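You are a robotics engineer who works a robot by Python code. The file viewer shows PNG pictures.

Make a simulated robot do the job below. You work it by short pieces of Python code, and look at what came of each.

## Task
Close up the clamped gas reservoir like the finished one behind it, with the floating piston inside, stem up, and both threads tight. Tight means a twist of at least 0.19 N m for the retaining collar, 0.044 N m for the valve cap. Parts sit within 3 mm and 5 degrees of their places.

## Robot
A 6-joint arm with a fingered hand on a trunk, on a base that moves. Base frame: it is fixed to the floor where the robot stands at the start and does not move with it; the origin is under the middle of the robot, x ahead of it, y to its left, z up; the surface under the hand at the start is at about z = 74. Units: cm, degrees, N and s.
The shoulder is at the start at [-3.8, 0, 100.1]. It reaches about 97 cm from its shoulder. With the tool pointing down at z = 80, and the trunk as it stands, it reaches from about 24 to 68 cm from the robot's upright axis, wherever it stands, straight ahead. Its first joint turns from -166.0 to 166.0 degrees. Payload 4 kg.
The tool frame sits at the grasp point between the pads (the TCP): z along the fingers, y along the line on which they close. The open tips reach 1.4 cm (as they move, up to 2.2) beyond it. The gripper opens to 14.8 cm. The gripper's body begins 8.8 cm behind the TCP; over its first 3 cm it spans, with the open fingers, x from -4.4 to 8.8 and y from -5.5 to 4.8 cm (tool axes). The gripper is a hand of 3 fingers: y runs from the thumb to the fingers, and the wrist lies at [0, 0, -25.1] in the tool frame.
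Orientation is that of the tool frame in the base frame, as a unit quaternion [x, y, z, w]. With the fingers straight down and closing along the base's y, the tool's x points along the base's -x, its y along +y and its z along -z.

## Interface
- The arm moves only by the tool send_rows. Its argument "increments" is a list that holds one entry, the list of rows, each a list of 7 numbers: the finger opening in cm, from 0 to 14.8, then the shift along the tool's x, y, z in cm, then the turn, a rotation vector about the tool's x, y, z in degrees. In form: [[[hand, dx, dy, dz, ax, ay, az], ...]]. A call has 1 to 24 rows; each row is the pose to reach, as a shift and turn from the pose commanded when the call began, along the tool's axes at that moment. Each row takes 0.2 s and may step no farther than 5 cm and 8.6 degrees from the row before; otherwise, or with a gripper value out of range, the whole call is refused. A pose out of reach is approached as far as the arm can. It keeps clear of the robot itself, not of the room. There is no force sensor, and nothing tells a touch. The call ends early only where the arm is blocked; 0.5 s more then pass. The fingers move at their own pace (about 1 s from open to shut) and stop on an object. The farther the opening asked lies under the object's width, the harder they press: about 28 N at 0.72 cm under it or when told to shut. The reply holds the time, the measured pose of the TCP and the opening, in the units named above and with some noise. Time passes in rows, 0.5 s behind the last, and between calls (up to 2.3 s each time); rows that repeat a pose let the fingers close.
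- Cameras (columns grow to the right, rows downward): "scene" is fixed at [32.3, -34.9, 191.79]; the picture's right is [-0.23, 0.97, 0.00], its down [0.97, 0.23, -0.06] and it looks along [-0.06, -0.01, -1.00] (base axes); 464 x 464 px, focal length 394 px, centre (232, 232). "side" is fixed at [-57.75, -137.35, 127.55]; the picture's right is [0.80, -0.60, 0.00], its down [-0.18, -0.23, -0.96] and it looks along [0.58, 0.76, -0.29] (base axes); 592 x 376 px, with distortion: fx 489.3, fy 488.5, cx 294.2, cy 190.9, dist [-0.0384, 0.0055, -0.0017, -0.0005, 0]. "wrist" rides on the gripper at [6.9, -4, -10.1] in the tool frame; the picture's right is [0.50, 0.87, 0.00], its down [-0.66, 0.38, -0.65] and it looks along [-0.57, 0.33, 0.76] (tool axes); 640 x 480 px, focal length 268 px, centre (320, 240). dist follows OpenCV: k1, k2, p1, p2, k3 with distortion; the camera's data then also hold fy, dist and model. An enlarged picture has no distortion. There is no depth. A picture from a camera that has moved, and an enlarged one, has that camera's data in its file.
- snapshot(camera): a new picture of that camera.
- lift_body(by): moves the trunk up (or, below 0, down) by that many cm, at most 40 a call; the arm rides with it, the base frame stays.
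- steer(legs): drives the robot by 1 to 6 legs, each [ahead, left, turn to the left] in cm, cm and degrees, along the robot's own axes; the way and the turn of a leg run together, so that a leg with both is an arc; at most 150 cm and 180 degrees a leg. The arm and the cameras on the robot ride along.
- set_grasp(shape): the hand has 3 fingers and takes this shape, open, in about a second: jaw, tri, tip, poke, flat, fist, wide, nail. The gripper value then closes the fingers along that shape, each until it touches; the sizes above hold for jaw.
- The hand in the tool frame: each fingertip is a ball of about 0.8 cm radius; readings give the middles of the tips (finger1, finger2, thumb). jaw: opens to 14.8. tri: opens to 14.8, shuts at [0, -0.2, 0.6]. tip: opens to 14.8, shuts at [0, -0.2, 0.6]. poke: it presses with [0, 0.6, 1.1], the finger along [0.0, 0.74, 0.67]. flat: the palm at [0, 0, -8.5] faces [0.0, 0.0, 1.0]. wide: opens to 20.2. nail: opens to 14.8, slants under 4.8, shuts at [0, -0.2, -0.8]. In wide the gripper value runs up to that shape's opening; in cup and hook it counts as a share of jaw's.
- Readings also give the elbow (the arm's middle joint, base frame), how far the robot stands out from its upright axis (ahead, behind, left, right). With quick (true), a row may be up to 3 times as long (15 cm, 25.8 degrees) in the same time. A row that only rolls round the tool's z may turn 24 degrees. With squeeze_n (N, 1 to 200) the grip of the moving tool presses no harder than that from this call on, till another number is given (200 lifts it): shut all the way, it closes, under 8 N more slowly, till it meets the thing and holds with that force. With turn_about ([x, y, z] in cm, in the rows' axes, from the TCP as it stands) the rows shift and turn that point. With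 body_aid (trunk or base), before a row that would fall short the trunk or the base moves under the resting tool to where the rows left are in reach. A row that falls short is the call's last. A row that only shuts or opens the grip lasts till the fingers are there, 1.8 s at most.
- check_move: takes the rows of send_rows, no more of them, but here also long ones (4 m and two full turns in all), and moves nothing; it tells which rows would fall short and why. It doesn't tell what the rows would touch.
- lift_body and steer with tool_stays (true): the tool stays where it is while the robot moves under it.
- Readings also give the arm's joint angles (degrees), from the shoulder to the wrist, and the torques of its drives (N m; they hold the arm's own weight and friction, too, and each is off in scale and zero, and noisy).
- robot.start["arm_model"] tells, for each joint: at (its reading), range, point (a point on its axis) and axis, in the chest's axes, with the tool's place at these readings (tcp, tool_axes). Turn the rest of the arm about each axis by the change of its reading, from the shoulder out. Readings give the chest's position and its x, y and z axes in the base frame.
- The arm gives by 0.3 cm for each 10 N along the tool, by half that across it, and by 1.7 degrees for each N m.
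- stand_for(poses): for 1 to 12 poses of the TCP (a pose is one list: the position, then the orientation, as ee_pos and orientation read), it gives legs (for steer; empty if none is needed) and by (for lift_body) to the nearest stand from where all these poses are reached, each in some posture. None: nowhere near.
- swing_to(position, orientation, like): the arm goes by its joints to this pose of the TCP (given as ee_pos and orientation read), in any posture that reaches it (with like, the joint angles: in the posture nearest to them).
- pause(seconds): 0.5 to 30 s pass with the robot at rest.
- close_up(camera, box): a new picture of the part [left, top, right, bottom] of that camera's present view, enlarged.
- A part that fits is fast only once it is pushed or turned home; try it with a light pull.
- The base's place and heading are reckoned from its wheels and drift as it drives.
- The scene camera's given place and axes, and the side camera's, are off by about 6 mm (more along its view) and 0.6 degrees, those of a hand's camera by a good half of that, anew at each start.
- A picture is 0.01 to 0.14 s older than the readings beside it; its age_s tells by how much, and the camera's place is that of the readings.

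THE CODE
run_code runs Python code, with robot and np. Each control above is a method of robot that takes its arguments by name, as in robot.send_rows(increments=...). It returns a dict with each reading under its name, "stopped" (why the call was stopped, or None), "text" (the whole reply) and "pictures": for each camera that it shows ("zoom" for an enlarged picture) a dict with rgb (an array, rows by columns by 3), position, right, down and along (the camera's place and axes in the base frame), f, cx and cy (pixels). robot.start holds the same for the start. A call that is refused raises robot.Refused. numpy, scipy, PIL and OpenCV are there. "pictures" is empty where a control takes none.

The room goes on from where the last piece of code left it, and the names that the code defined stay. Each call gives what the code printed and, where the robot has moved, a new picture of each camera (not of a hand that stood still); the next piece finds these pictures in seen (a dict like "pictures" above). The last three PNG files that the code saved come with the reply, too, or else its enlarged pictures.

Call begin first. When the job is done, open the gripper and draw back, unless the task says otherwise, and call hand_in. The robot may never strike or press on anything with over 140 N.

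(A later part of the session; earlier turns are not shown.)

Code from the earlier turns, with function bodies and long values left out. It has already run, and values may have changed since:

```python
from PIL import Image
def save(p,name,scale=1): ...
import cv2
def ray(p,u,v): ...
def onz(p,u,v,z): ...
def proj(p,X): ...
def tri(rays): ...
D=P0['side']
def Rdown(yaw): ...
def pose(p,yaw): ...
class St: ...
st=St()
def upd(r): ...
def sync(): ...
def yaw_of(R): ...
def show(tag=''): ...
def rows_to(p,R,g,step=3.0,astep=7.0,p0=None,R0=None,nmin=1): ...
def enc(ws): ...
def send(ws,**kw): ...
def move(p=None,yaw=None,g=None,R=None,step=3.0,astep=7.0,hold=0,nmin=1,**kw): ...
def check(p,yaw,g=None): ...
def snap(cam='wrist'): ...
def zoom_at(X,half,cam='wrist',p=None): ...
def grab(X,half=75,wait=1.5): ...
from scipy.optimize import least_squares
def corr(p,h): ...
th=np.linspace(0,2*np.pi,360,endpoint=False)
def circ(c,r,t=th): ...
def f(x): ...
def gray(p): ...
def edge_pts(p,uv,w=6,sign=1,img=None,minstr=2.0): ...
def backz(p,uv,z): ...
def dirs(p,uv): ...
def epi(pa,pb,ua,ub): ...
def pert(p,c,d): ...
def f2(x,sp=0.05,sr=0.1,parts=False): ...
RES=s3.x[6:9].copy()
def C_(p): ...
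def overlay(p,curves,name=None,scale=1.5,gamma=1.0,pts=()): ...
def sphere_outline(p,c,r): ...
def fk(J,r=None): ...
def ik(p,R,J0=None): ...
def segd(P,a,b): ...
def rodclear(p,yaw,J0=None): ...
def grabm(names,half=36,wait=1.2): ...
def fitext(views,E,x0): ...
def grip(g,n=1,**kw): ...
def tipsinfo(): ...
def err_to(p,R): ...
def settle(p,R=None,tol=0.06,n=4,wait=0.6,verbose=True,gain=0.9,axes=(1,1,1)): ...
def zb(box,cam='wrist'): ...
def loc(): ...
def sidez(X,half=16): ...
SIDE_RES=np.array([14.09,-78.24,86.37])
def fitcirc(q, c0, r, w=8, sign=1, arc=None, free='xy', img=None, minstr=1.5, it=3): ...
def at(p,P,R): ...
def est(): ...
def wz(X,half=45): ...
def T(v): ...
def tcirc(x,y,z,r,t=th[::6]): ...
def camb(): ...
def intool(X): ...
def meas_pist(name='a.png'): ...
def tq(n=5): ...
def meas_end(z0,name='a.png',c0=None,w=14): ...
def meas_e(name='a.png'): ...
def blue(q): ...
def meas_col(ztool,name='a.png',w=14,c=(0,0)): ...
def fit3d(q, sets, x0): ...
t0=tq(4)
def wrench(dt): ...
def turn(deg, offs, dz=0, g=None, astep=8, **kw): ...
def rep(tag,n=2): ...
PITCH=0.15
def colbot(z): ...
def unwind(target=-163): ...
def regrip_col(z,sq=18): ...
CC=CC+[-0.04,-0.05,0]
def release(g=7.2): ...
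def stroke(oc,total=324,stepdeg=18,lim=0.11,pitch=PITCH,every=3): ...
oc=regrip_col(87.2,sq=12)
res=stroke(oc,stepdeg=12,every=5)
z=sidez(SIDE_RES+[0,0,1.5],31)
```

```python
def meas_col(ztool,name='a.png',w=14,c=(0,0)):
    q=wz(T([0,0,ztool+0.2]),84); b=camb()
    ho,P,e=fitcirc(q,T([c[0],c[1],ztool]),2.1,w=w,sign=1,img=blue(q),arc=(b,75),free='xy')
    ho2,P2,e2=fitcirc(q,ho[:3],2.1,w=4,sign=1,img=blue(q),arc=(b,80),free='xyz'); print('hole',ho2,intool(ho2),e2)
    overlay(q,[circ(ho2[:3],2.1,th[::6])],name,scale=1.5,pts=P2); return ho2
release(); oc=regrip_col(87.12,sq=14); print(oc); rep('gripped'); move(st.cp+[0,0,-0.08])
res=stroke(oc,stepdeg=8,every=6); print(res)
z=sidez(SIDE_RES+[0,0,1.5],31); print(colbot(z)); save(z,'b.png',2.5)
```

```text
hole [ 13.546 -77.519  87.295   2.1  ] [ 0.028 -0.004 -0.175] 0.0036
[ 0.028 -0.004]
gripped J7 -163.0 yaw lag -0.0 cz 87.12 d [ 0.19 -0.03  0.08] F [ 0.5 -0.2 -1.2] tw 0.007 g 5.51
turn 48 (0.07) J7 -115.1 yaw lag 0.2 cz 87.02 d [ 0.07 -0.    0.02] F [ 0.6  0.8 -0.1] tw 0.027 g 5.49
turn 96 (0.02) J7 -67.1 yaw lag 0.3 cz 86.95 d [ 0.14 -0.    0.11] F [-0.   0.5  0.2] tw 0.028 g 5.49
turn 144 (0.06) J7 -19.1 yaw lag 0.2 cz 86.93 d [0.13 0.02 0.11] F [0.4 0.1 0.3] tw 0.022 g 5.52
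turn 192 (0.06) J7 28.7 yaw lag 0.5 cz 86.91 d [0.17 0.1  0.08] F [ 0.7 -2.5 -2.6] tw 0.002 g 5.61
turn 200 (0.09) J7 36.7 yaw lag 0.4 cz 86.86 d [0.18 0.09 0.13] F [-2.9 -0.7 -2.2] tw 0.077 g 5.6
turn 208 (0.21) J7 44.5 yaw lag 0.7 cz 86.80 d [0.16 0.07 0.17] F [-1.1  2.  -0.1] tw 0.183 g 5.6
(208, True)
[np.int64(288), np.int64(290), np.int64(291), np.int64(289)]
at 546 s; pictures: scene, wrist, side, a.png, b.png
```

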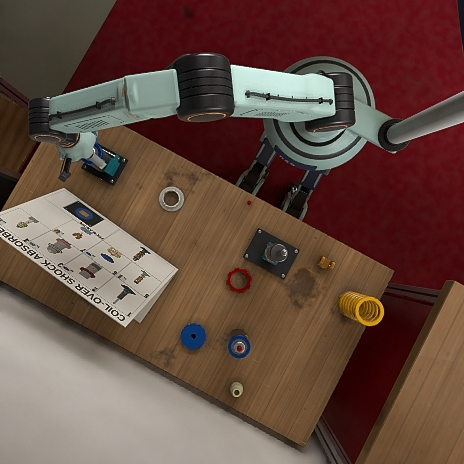

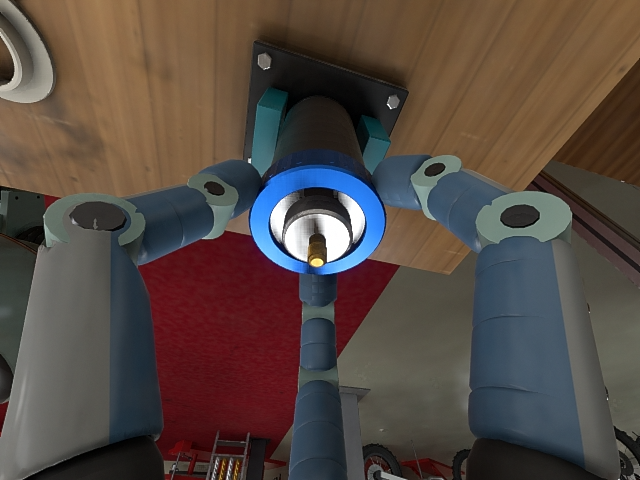

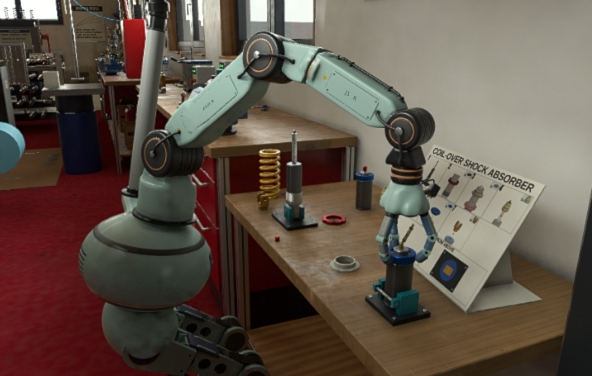

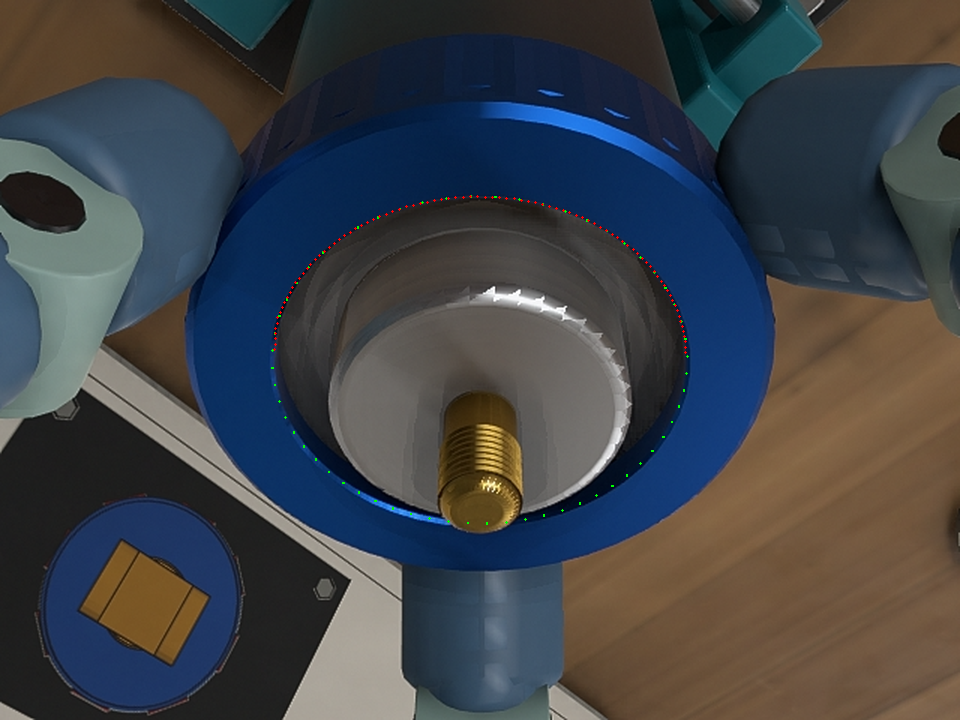

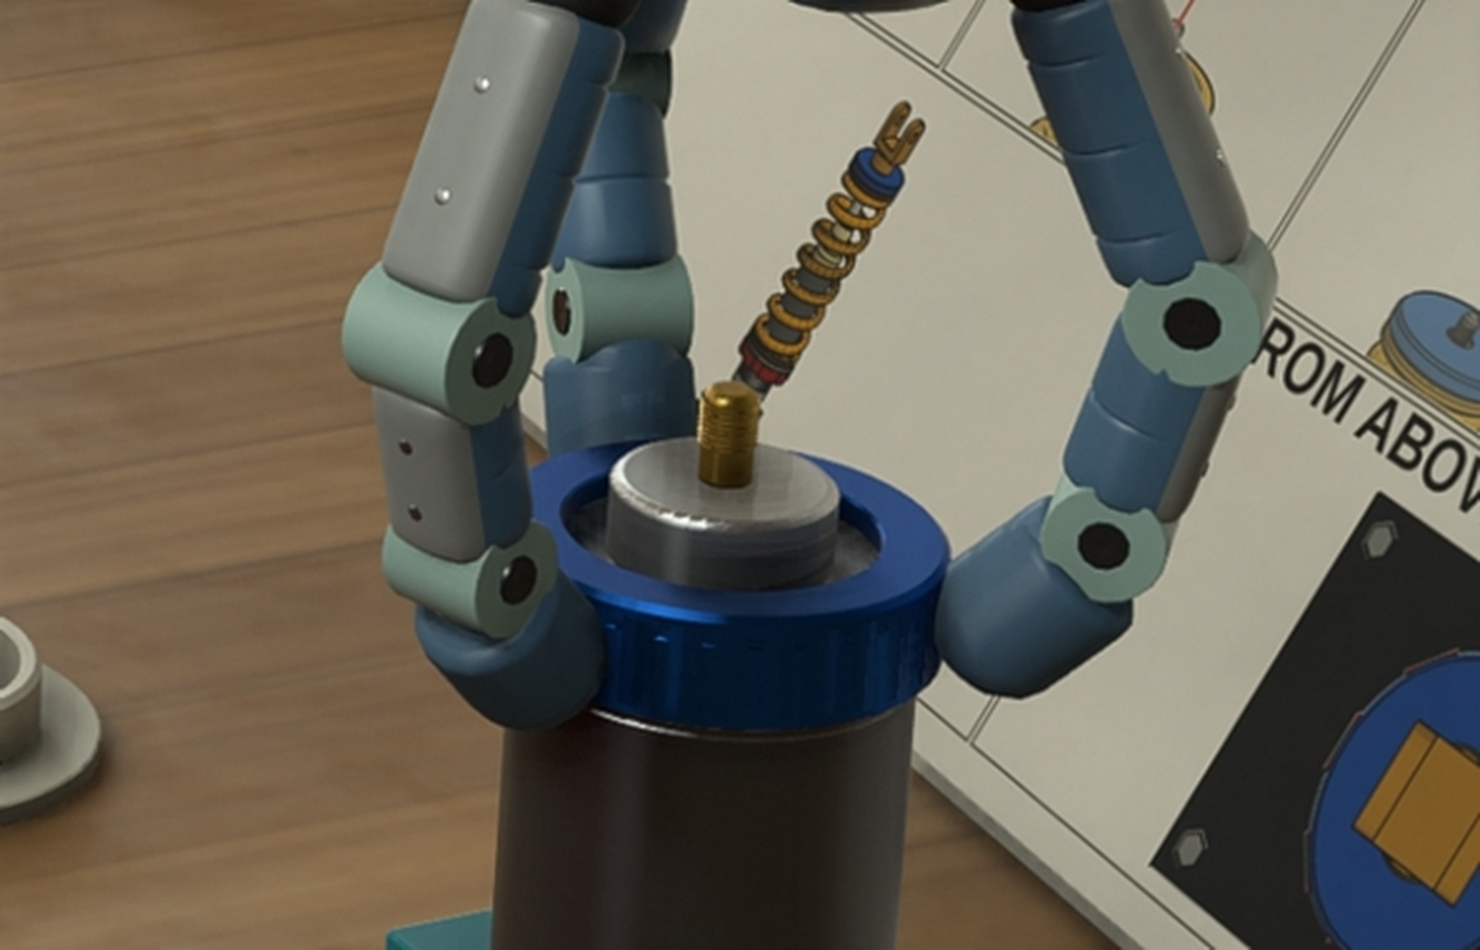

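```python
ims=[zb([270,140,370,215])['rgb']]
for k in range(10):
    turn(3,oc); w,tw=rep('tight %d'%k,n=4)
    if tw>0.33: break
ims.append(zb([270,140,370,215])['rgb'])
a=np.hstack(ims).astype(float); Image.fromarray((255*(a/255)**0.55).astype(np.uint8)).save('a.png')
```

```text
tight 0 J7 47.6 yaw lag 0.6 cz 86.80 d [0.2  0.06 0.17] F [-3.1  2.8 -0.3] tw 0.233 g 5.6
tight 1 J7 50.6 yaw lag 0.5 cz 86.80 d [0.18 0.05 0.18] F [-1.4  3.1 -2.1] tw 0.282 g 5.6
tight 2 J7 53.7 yaw lag 0.5 cz 86.80 d [0.2  0.06 0.15] F [-3.1  2.   1.7] tw 0.307 g 5.54
tight 3 J7 56.3 yaw lag 0.7 cz 86.80 d [0.2  0.06 0.14] F [-3.4  2.5  1.8] tw 0.352 g 5.54
at 556 s; pictures: scene, wrist, side, a.png
```

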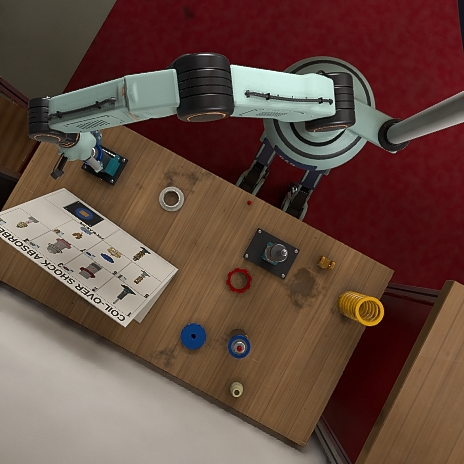

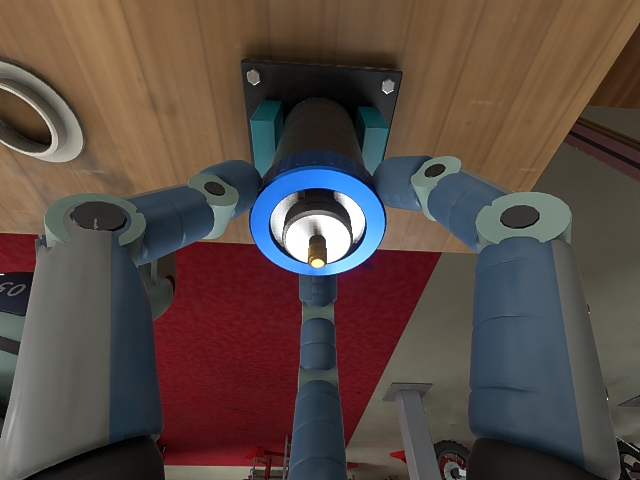

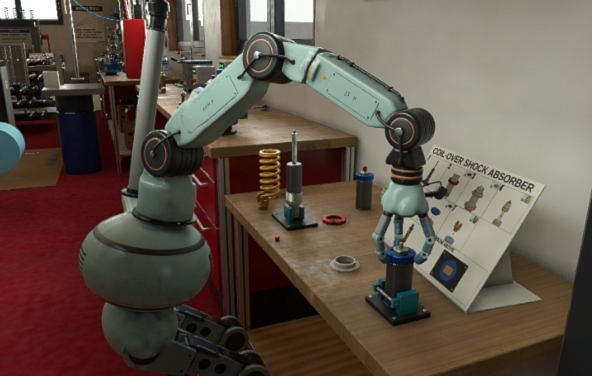

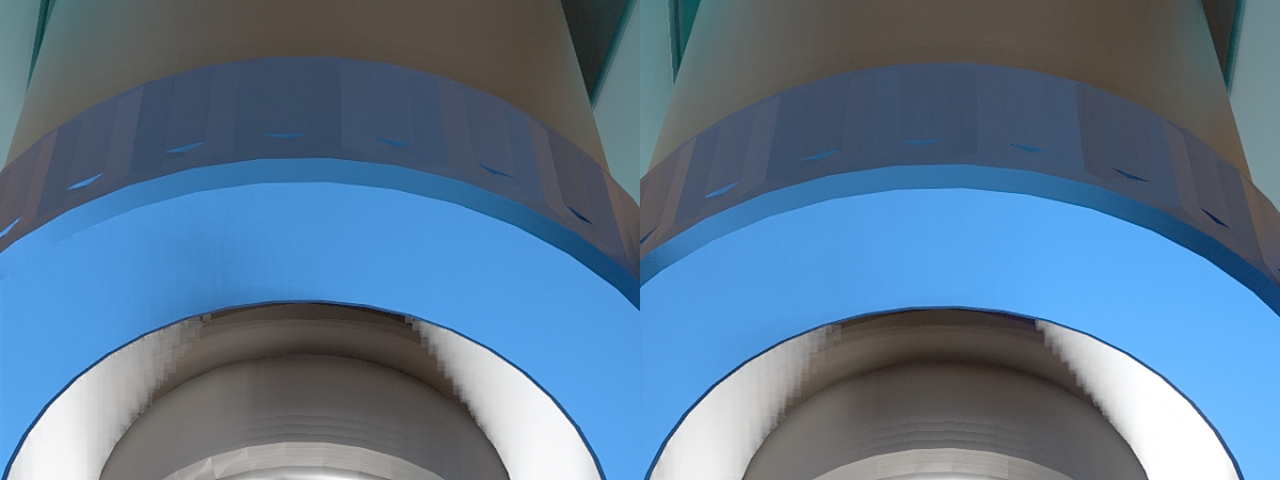

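```python
grip(7.2,3); rep('open'); move(st.cp+[0,0,6],step=1.2); move(yaw=-160); move([13.5,-77.5,93],yaw=-80); upd(robot.pause(seconds=0.6))
z=sidez(SIDE_RES+[0,0,1.5],31); print(colbot(z)); save(z,'b.png',2.5); side_col=z
move([13.5,-77.5,100],g=6); move([16,-55,100],yaw=-60); move([16,-42,96],yaw=-60); upd(robot.pause(seconds=0.6)); show()
st.off=np.zeros(3)
q=wz([15,-32.6,75],30); save(q,'a.png',1.5)
print(check((15.2,-32.8,76),-90))
```

```text
open J7 56.8 yaw lag 0.1 cz 86.80 d [ 0.26 -0.07  0.19] F [ 0.  -0.3  0.2] tw -0.008 g 7.23
[np.int64(289), np.int64(291), np.int64(291), np.int64(289)]
 p [ 15.83 -42.1   96.24] yaw -60.0 tilt [-0.057 -0.099] d [-0.17 -0.1   0.24] g 5.98 J [30.7, -12.2, 0.0, 126.5, 6.8, 56.0, -78.3] T [1.08, -8.61, -0.18, -6.16, -0.01, 0.04, 0.0] stop None
would fall short: row 3 (row 3: joint 3 at its end (1 is at the shoulder); short by 0.8 cm and 1.0 degrees; the last pose is in reach with the trunk moved by -10.0 cm; with body_aid the robot looks for a place from which the rows are in reach)
fingertips at the last pose, as now bent (base frame): [[17.2, -29.6, 75.6], [17.2, -36.1, 75.6], [11.5, -32.8, 75.6]]
at 571 s; pictures: scene, wrist, side, b.png, a.png
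```

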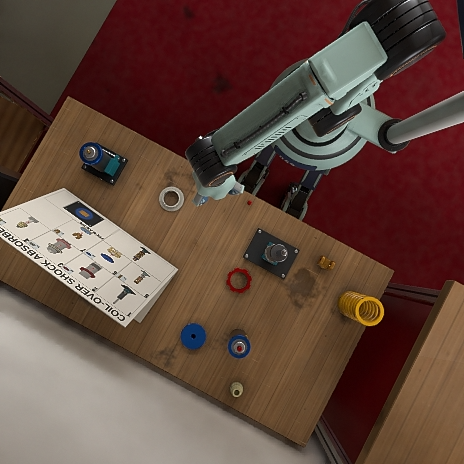

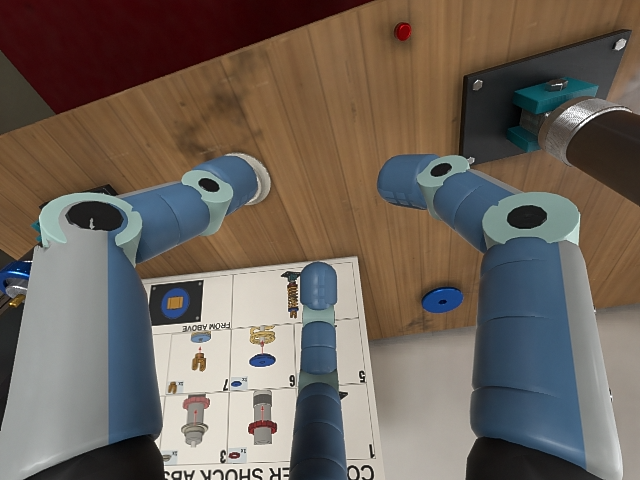

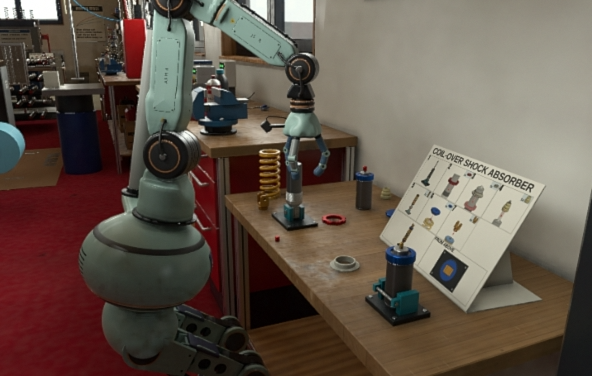

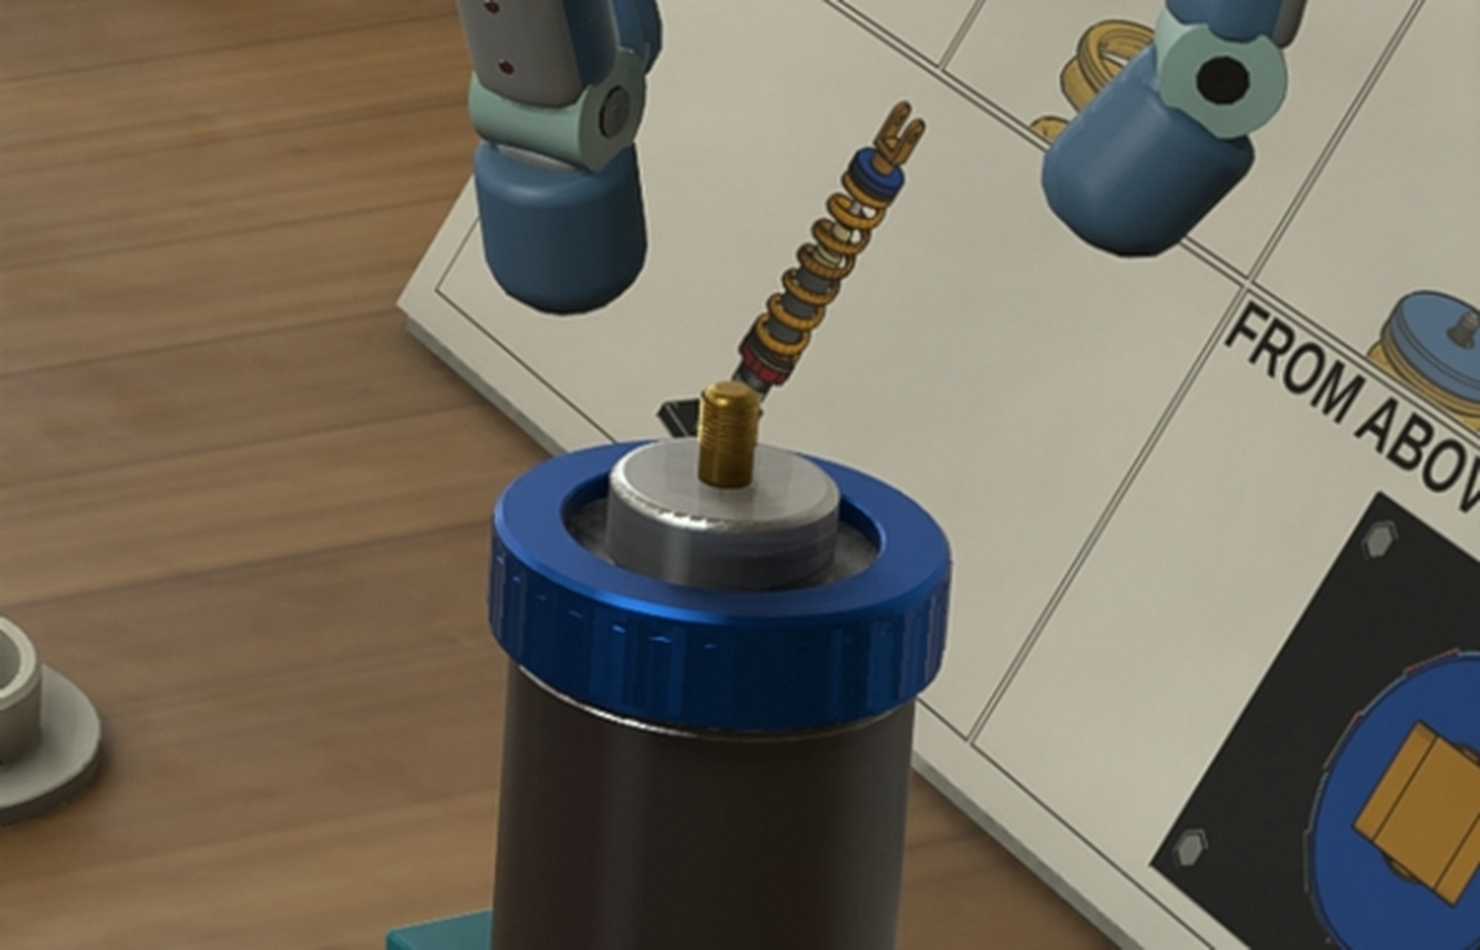

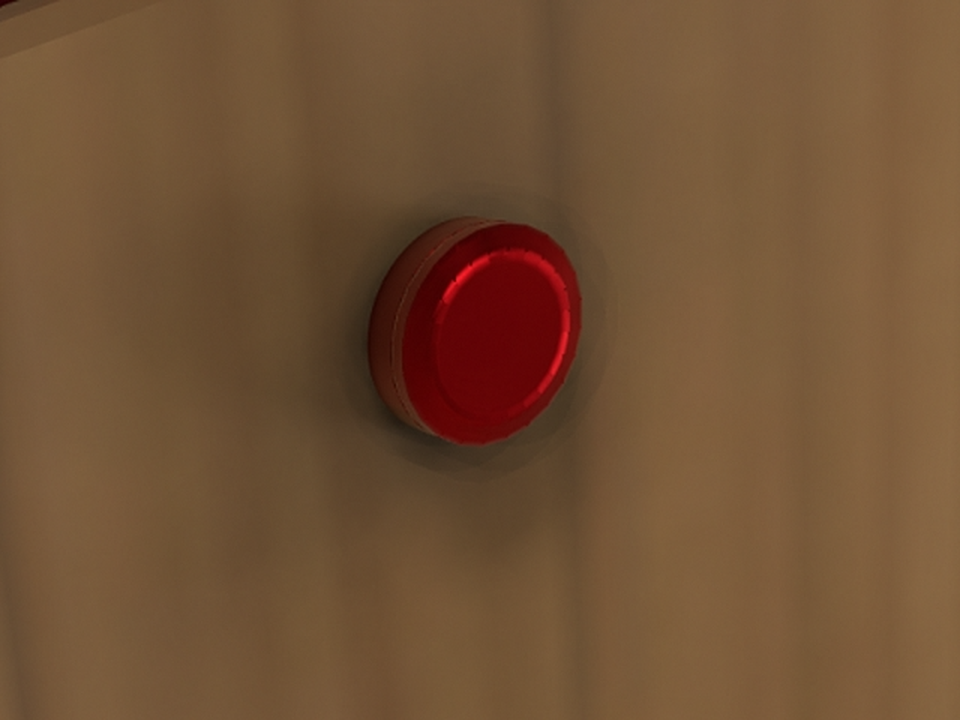

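```python
CAP=onz(q,503/1.5,335/1.5,75.6); print(CAP)
r=upd(robot.lift_body(by=7)); print(r['text']); upd(robot.pause(seconds=1)); sync(); show()
print(check((CAP[0],CAP[1],75.5),-20)); print(check((13.5,-77.5,92),-80)); print(check((13.5,-77.5,100),-80))
print(rodclear((CAP[0],CAP[1],75.6),-20))
```

```text
[ 14.817 -32.529  75.6  ]
time: 572.2
ee_pos: [16.07, -42.05, 103.21]
orientation: [0.499, 0.867, -0.002, 0.001]
grip_width: 5.98
shape: jaw
fingertips: [[3.17, 1.96, 0.57], [-3.31, 1.93, 0.63], [-0.14, -3.8, 0.6]]
joint angles: [29.9, -11.3, 0.0, 126.2, 5.7, 56.6, -77.0]
joint torques: [1.27, -8.92, -0.19, -6.17, 0.02, 0.09, 0.02]
elbow: [-5.24, -19.62, 144.15]
trunk travel left (down, up): [-22.0, 9.7]
robot x, y, heading: [-5.49, -21.56, -14.5]
stands out: [33.3, 30.5, 35.0, 26.0]
chest position: [-11.95, -19.65, 107.13]
chest axes: [[0.9549, -0.2428, -0.1712], [0.2464, 0.9692, -0.0001], [0.1659, -0.0421, 0.9852]]
 p [ 16.17 -42.   103.24] yaw -60.0 tilt [-0.057 -0.099] d [0. 0. 0.] g 5.98 J [29.9, -11.4, 0.0, 126.2, 5.7, 56.6, -77.0] T [1.02, -8.99, -0.16, -6.0, -0.03, 0.02, 0.04] stop None
would fall short: row 3 (row 3: joint 3 at its end (1 is at the shoulder); short by 3.7 cm and 5.0 degrees; the last pose is in reach with the trunk moved by 5.0 cm; with body_aid the robot looks for a place from which the rows are in reach)
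fingertips at the last pose, as now bent (base frame): [[12.4, -29.6, 74.8], [18.5, -31.8, 74.8], [13.5, -36.1, 74.8]]
every row is in reach
fingertips at the last pose, as now bent (base frame): [[14.8, -74.0, 91.3], [16.0, -80.4, 91.2], [9.8, -78.2, 91.2]]
every row is in reach
fingertips at the last pose, as now bent (base frame): [[14.8, -74.0, 99.3], [15.9, -80.4, 99.2], [9.8, -78.2, 99.2]]
(array([  12.,   25.,    0.,  148.,  137.,    3., -233.]), np.float64(0.0), [np.float64(32.1), np.float64(16.4), np.float64(16.3), np.float64(16.5)])
at 573 s; pictures: scene, wrist, side
```

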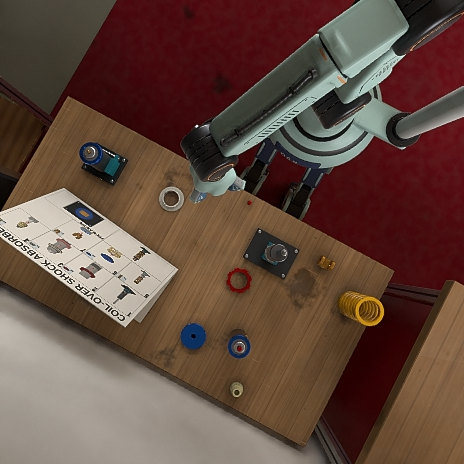

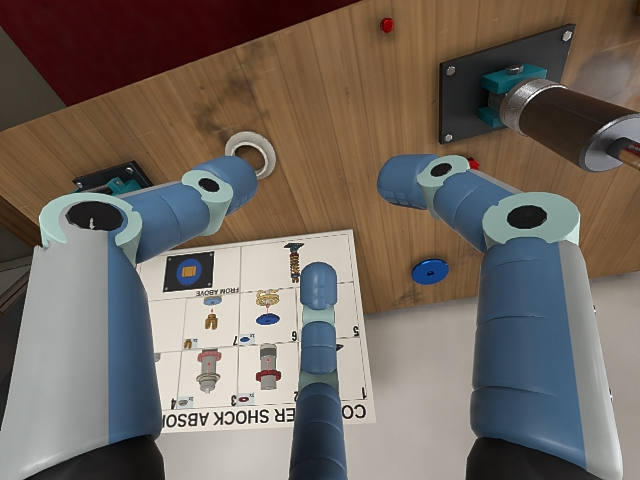

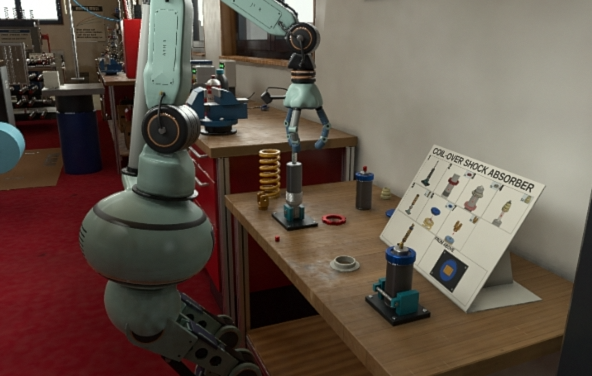

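```python
upd(robot.lift_body(by=-7)); r=upd(robot.steer(legs=[[-7,0,0],[0,-14,0]])); print(r['text'])
ps=[]
upd(robot.pause(seconds=1)); sync(); show()
print(check((CAP[0],CAP[1],75.5),-20)); print(check((13.5,-77.5,92),-80)); print(rodclear((CAP[0],CAP[1],75.6),-20,[0,0,0,130,0,30,-100]))
```

```text
time: 577.2
ee_pos: [5.7, -53.91, 96.23]
orientation: [0.501, 0.865, -0.001, 0.001]
grip_width: 5.98
shape: jaw
fingertips: [[3.17, 1.96, 0.57], [-3.31, 1.93, 0.63], [-0.14, -3.8, 0.6]]
joint angles: [30.2, -12.0, 0.0, 126.4, 6.7, 55.8, -77.8]
joint torques: [0.7, -9.43, -0.2, -5.69, -0.1, -0.06, 0.07]
elbow: [-15.15, -31.12, 137.53]
trunk travel left (down, up): [-15.0, 16.7]
robot x, y, heading: [-16.34, -33.39, -14.5]
stands out: [33.3, 31.6, 35.0, 26.0]
chest position: [-22.31, -31.44, 100.78]
chest axes: [[0.9495, -0.2449, -0.196], [0.2497, 0.9683, -0.0004], [0.1898, -0.0486, 0.9806]]
 p [  5.67 -53.99  96.26] yaw -60.1 tilt [-0.115 -0.198] d [0. 0. 0.] g 5.98 J [30.2, -12.0, 0.0, 126.4, 6.7, 55.8, -77.8] T [1.1, -8.94, -0.26, -5.99, -0.03, 0.03, 0.05] stop None
every row is in reach
fingertips at the last pose, as now bent (base frame): [[12.5, -29.6, 74.8], [18.6, -31.8, 74.8], [13.5, -36.0, 74.8]]
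every row is in reach
fingertips at the last pose, as now bent (base frame): [[14.8, -74.0, 91.3], [15.9, -80.4, 91.3], [9.7, -78.1, 91.3]]
(array([-14.,  15.,   0., 135.,  -9.,  19., -62.]), np.float64(0.0), [np.float64(40.9), np.float64(16.4), np.float64(16.4), np.float64(16.4)])
at 578 s; pictures: scene, wrist, side
```

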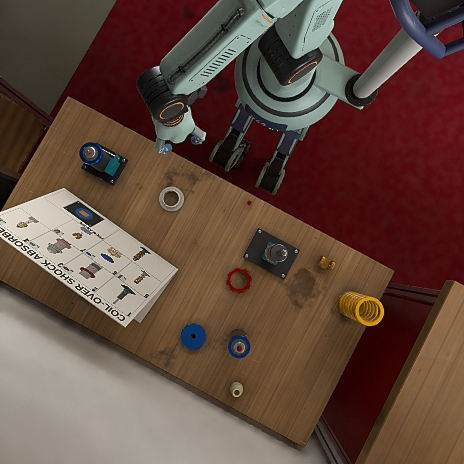

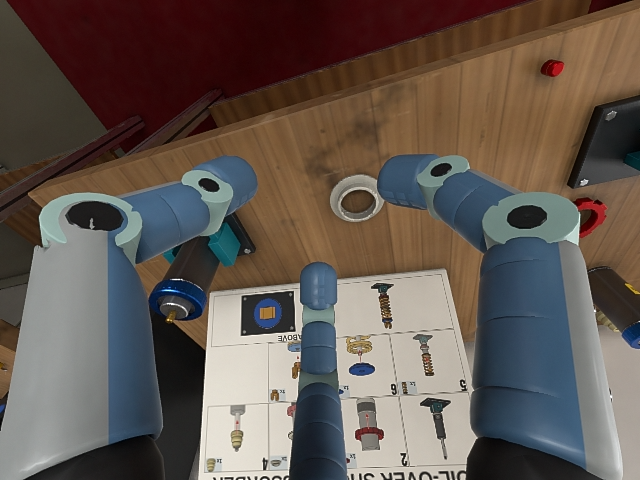

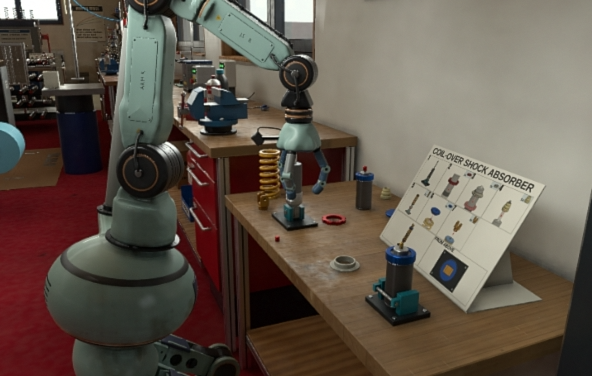

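```python
st.off=np.zeros(3)
move([13.5,-77.5,98],yaw=-80); move([13.5,-77.5,92],g=6.5,step=1.5); upd(robot.pause(seconds=1)); show()
q=wz(RES+[0,0,1.5],66); b=camb()
overlay(q,[circ([13.6,-77.5,87.2],2.1,th[::6]),circ([13.6,-77.5,87.95],1.48,th[::8]),circ([13.6,-77.5,89.25],0.38,th[::20])],'a.png',scale=2)
```

```text
p [ 13.37 -77.22  91.96] yaw -80.0 tilt [0.06  0.249] d [-0.13  0.28 -0.04] g 6.54 J [42.3, 24.0, 0.0, 84.9, 8.7, 63.1, -70.3] T [2.82, -20.49, -0.31, -6.27, -0.01, 0.04, 0.06] stop None
at 583 s; pictures: scene, wrist, side, a.png
```

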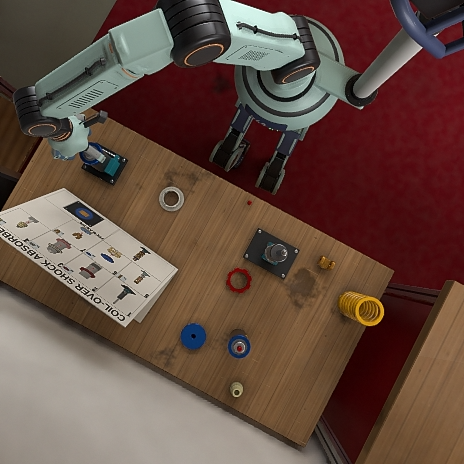

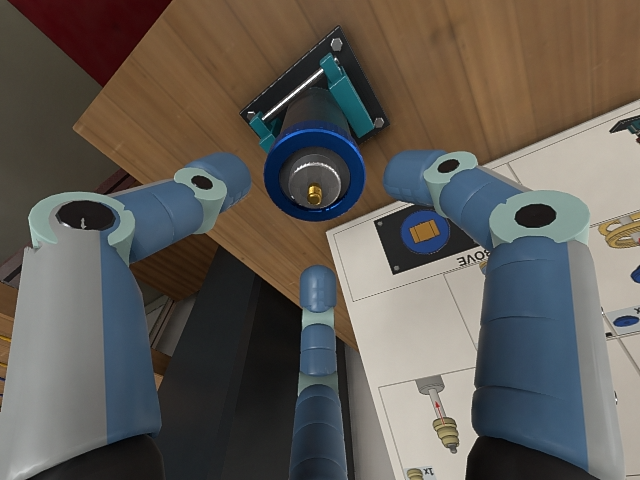

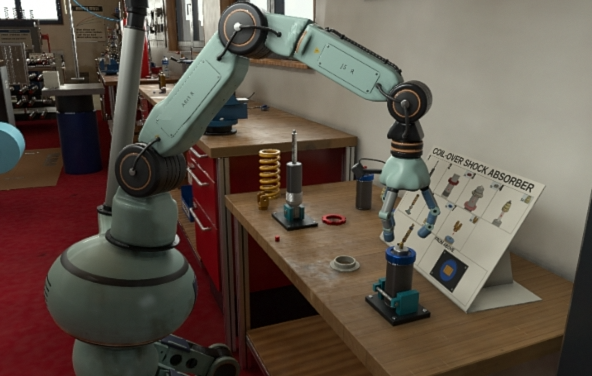

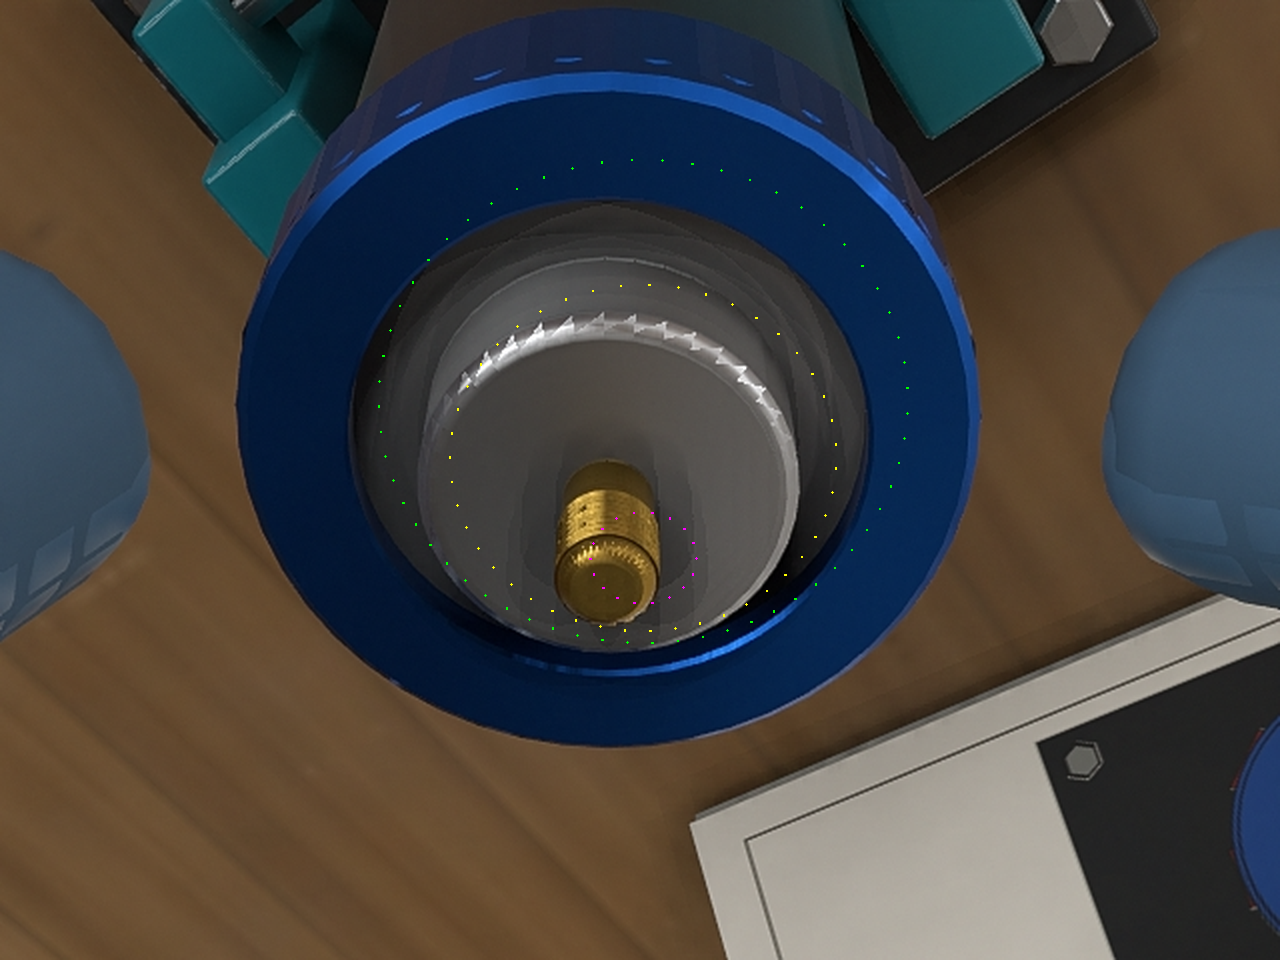

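```python
VAL=onz(q,606/2,585/2,89.25); print(VAL, fitcirc(q,np.r_[VAL[:2],87.2],2.1,w=8,sign=1,img=blue(q),arc=(b,80),free='xyz')[0])
move([13.5,-77.5,98],g=4); move([14,-50,96],yaw=-40); move([14.8,-33,92],yaw=-20); move([14.8,-32.6,80],step=2); upd(robot.pause(seconds=1)); show()
q=wz([14.8,-32.6,75],40)
overlay(q,[circ(CAP,0.5,th[::12]),circ(CAP-[0,0,1.6],0.65,th[::12])],'a.png',scale=2)
z=zoom_at([15.4,-33.2,76.5],16,cam='side',p=D); save(z,'b.png',2)
```

```text
[ 13.532 -77.843  89.25 ] [ 13.596 -77.919  87.137   2.1  ]
 p [ 14.79 -32.46  80.05] yaw -20.1 tilt [ 0.226 -0.04 ] d [-0.01  0.14  0.05] g 4.08 J [-15.0, 7.6, 0.0, 135.1, -6.8, 26.4, -63.4] T [0.1, -13.69, -0.31, -3.49, 0.0, 0.03, 0.04] stop None
at 590 s; pictures: scene, wrist, side, a.png, b.png
```

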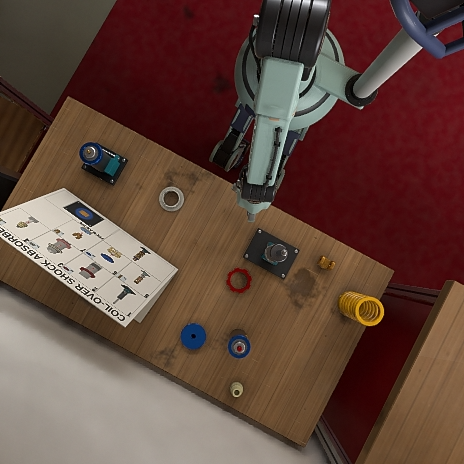

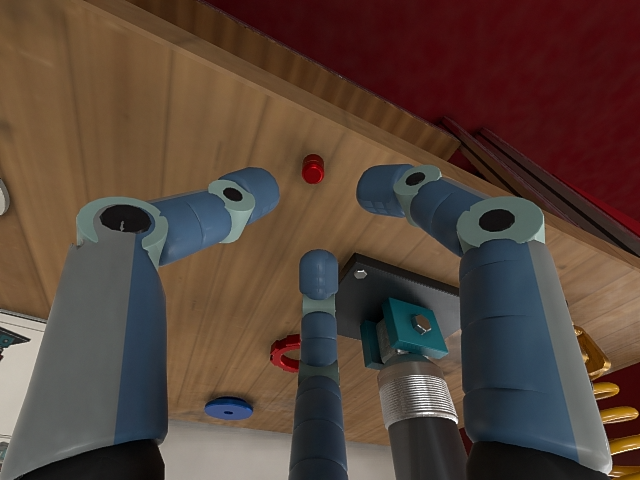

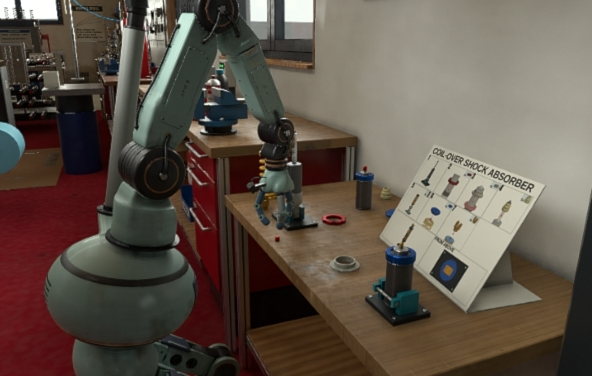

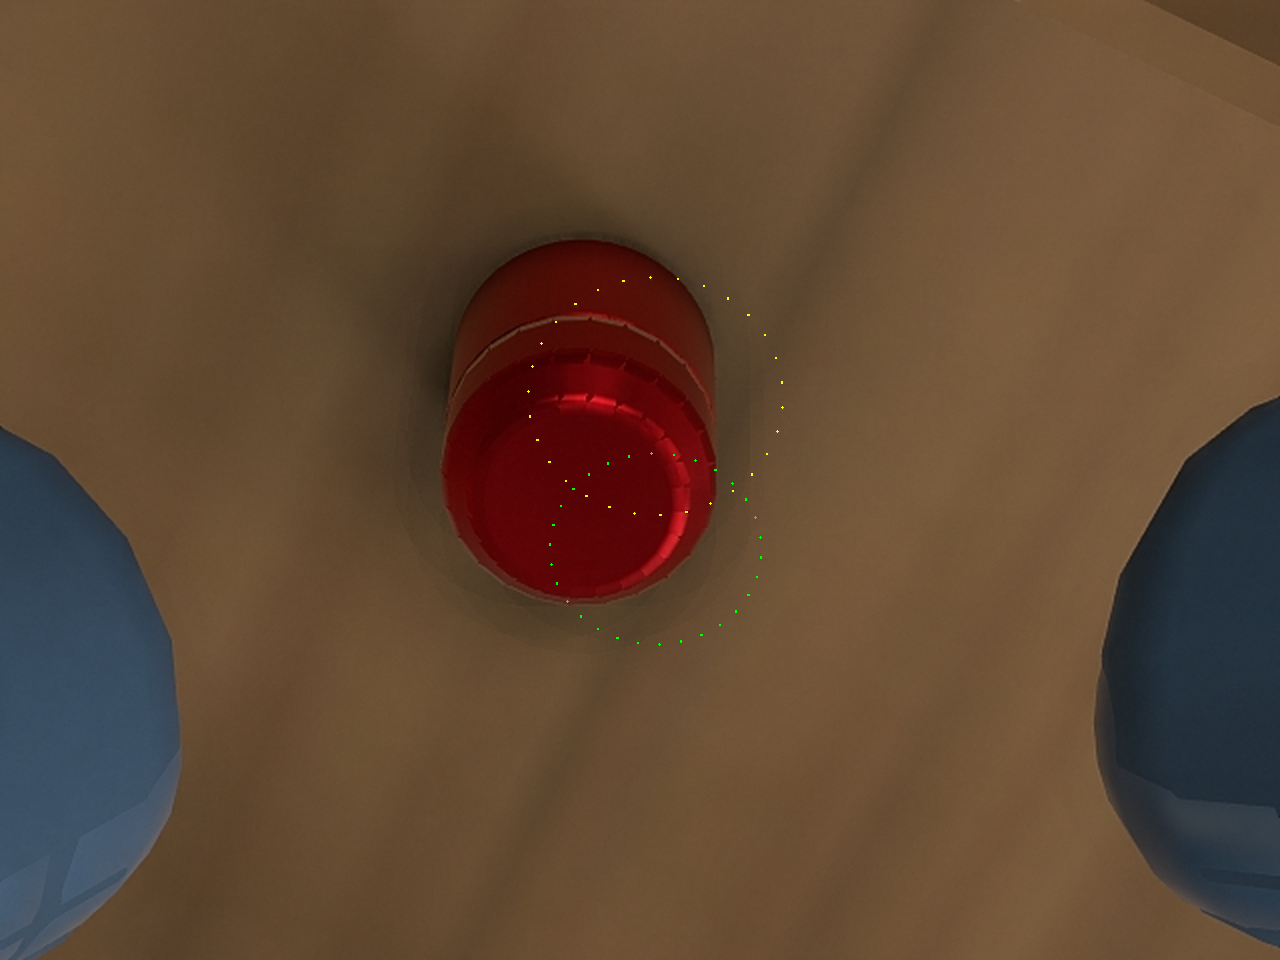

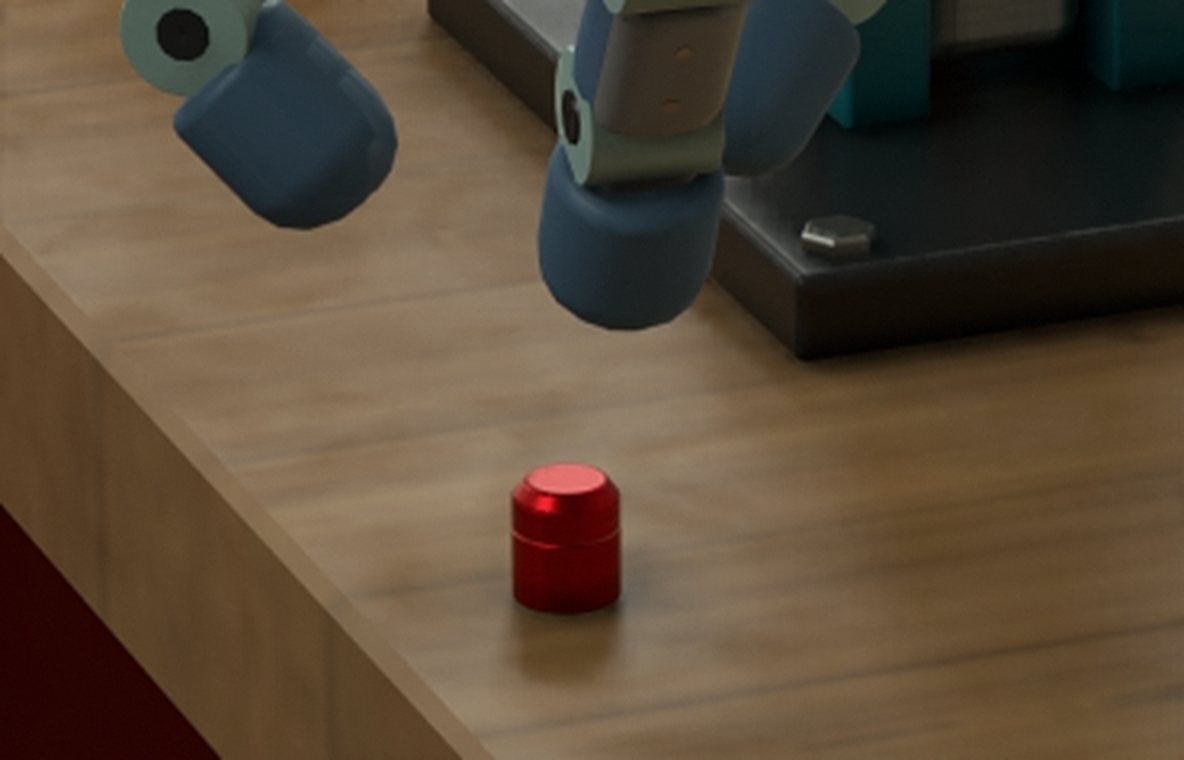

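```python
CAP=onz(q,578/2,499/2,75.5); print(CAP)
move([CAP[0],CAP[1],77.2],g=2.6,step=0.7); upd(robot.pause(seconds=0.6))
def red(q): a=np.asarray(q['rgb'],float); return a[:,:,0]-2*a[:,:,1]
def capsil(q,name=None):
    m=(red(q)>15).astype(np.uint8); m=cv2.morphologyEx(m,cv2.MORPH_CLOSE,np.ones((9,9),np.uint8)); n_,lab,stt,_=cv2.connectedComponentsWithStats(m); k=1+np.argmax(stt[1:,4]); x,y,w,h=stt[k,:4]; return x,x+w,y,y+h
def capcurves(c): return [circ(c,0.47,th[::12]),circ(c-[0,0,0.2],0.65,th[::12]),circ(c-[0,0,1.5],0.65,th[::12])]
q=wz(CAP-[0,0,0.6],40); print(capsil(q)); overlay(q,capcurves(CAP),'a.png',scale=2)
t0=tq(4); print(t0)
```

```text
[ 14.665 -32.926  75.5  ]
(np.int32(261), np.int32(421), np.int32(122), np.int32(334))
[  0.102 -14.485  -0.18   -2.935  -0.03    0.035   0.028]
at 594 s; pictures: scene, wrist, side, a.png
```

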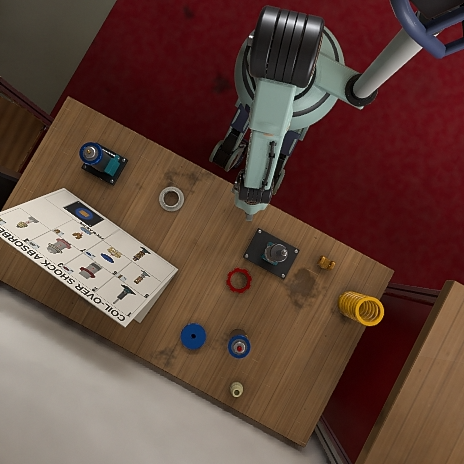

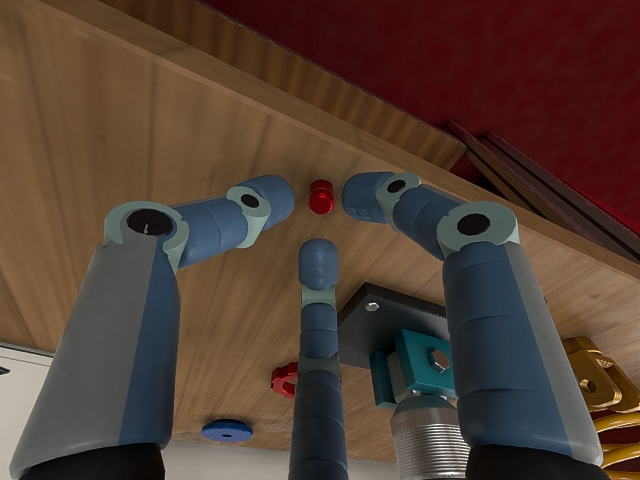

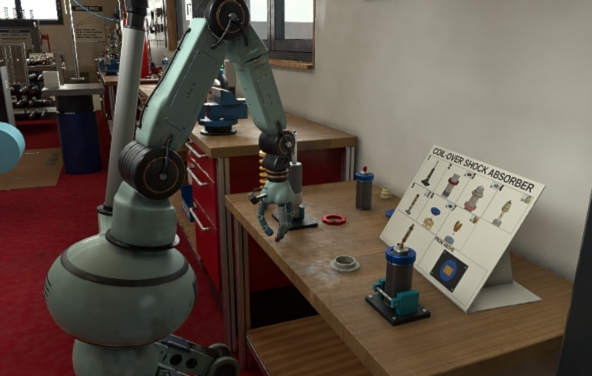

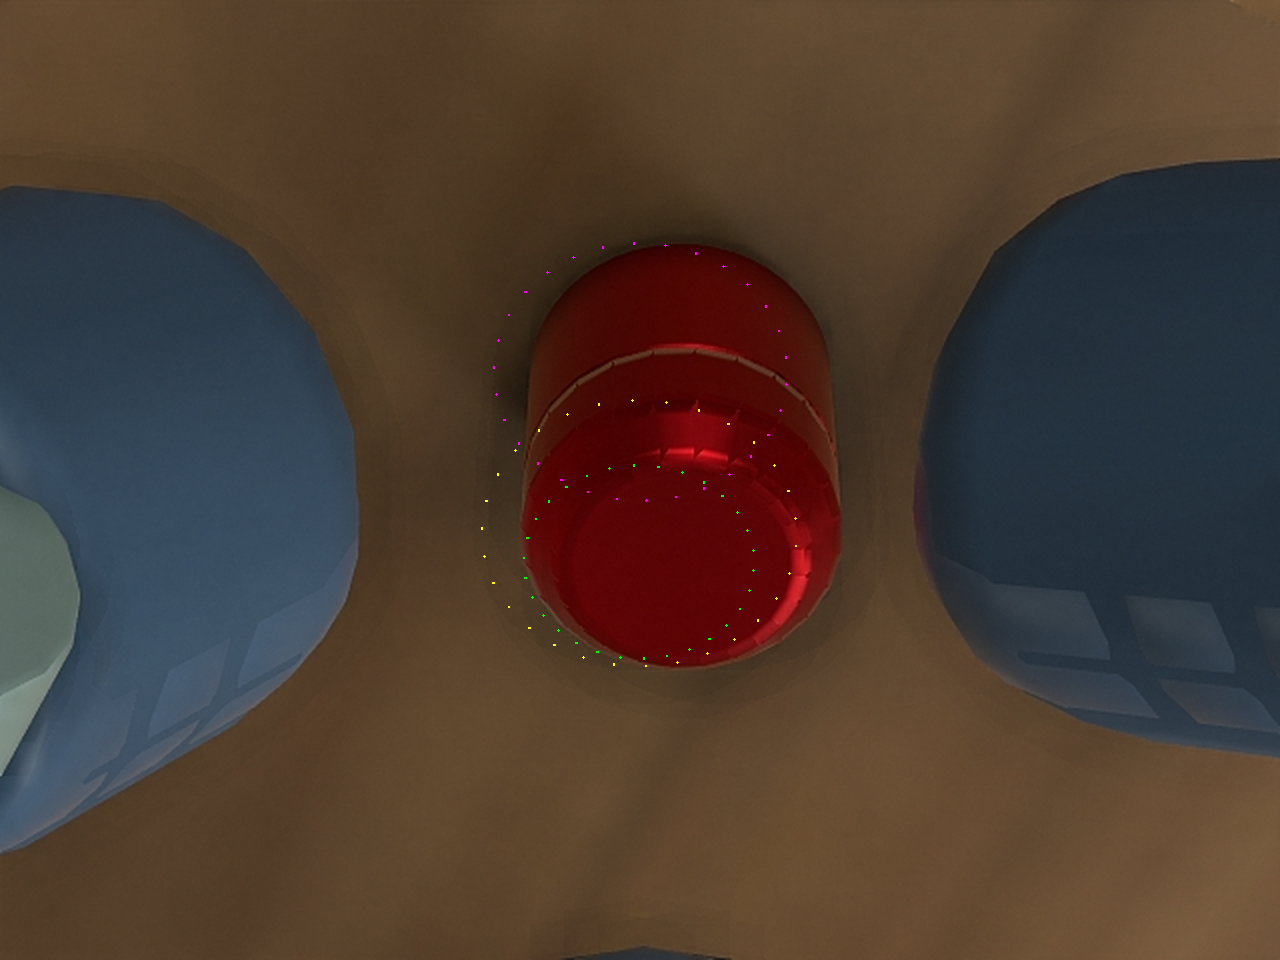

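```python
def meas_cap(ztop,name='a.png',c0=None):
    c0=np.r_[st.cp[:2],ztop] if c0 is None else c0
    q=wz(c0-[0,0,0.6],40); e=np.array(capsil(q),float)
    def g(x):
        uv=proj(q,np.vstack([circ([x[0],x[1],ztop],0.5),circ([x[0],x[1],ztop-0.2],0.66),circ([x[0],x[1],ztop-1.5],0.66)])); return np.array([uv[:,0].min(),uv[:,0].max(),uv[:,1].min(),uv[:,1].max()])-e
    s=least_squares(g,c0[:2]); c=np.r_[s.x,ztop]; print('cap',c,s.fun.round(1),'tool',intool(c)); overlay(q,capcurves(c),name,scale=2); return c
c=meas_cap(75.5)
move([c[0],c[1],76.3],step=0.3); t0=tq(4)
for z in [75.9,75.7,75.55,75.4,75.25]:
    move([st.cp[0],st.cp[1],z],step=0.2); t=tq(3); w=wrench(t-t0); print(z,t-t0,w[:3],st.p-st.cp)
    if w[2]>1.8: break
c=meas_cap(75.5)
```

```text
cap [ 14.641 -32.751  75.5  ] [ 0.2 -0.2 -0.6  0.7] tool [0.082 0.156 1.7  ]
75.9 [ 0.042 -0.193  0.001  0.094 -0.01  -0.014 -0.001] [ 0.331  0.112 -0.302] [-0.061  0.071  0.04 ]
75.7 [ 0.082 -0.269 -0.003  0.134 -0.01   0.003 -0.004] [ 0.478  0.199 -0.532] [-0.061 -0.029 -0.11 ]
75.55 [ 0.065 -0.169 -0.029  0.174  0.003 -0.001 -0.007] [ 0.472  0.121 -0.256] [-0.011 -0.079 -0.07 ]
75.4 [ 0.058  0.227 -0.066  0.191  0.007 -0.041 -0.001] [0.162 0.066 0.946] [-0.031 -0.079  0.04 ]
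75.25 [-0.075  1.451 -0.062  0.061 -0.02  -0.487  0.023] [-1.288 -0.303  5.962] [-0.001 -0.069  0.19 ]
cap [ 14.491 -32.807  75.5  ] [-2.9  2.9 -3.3  3.9] tool [ 0.122 -0.104 -0.25 ]
at 608 s; pictures: scene, wrist, side, a.png
```

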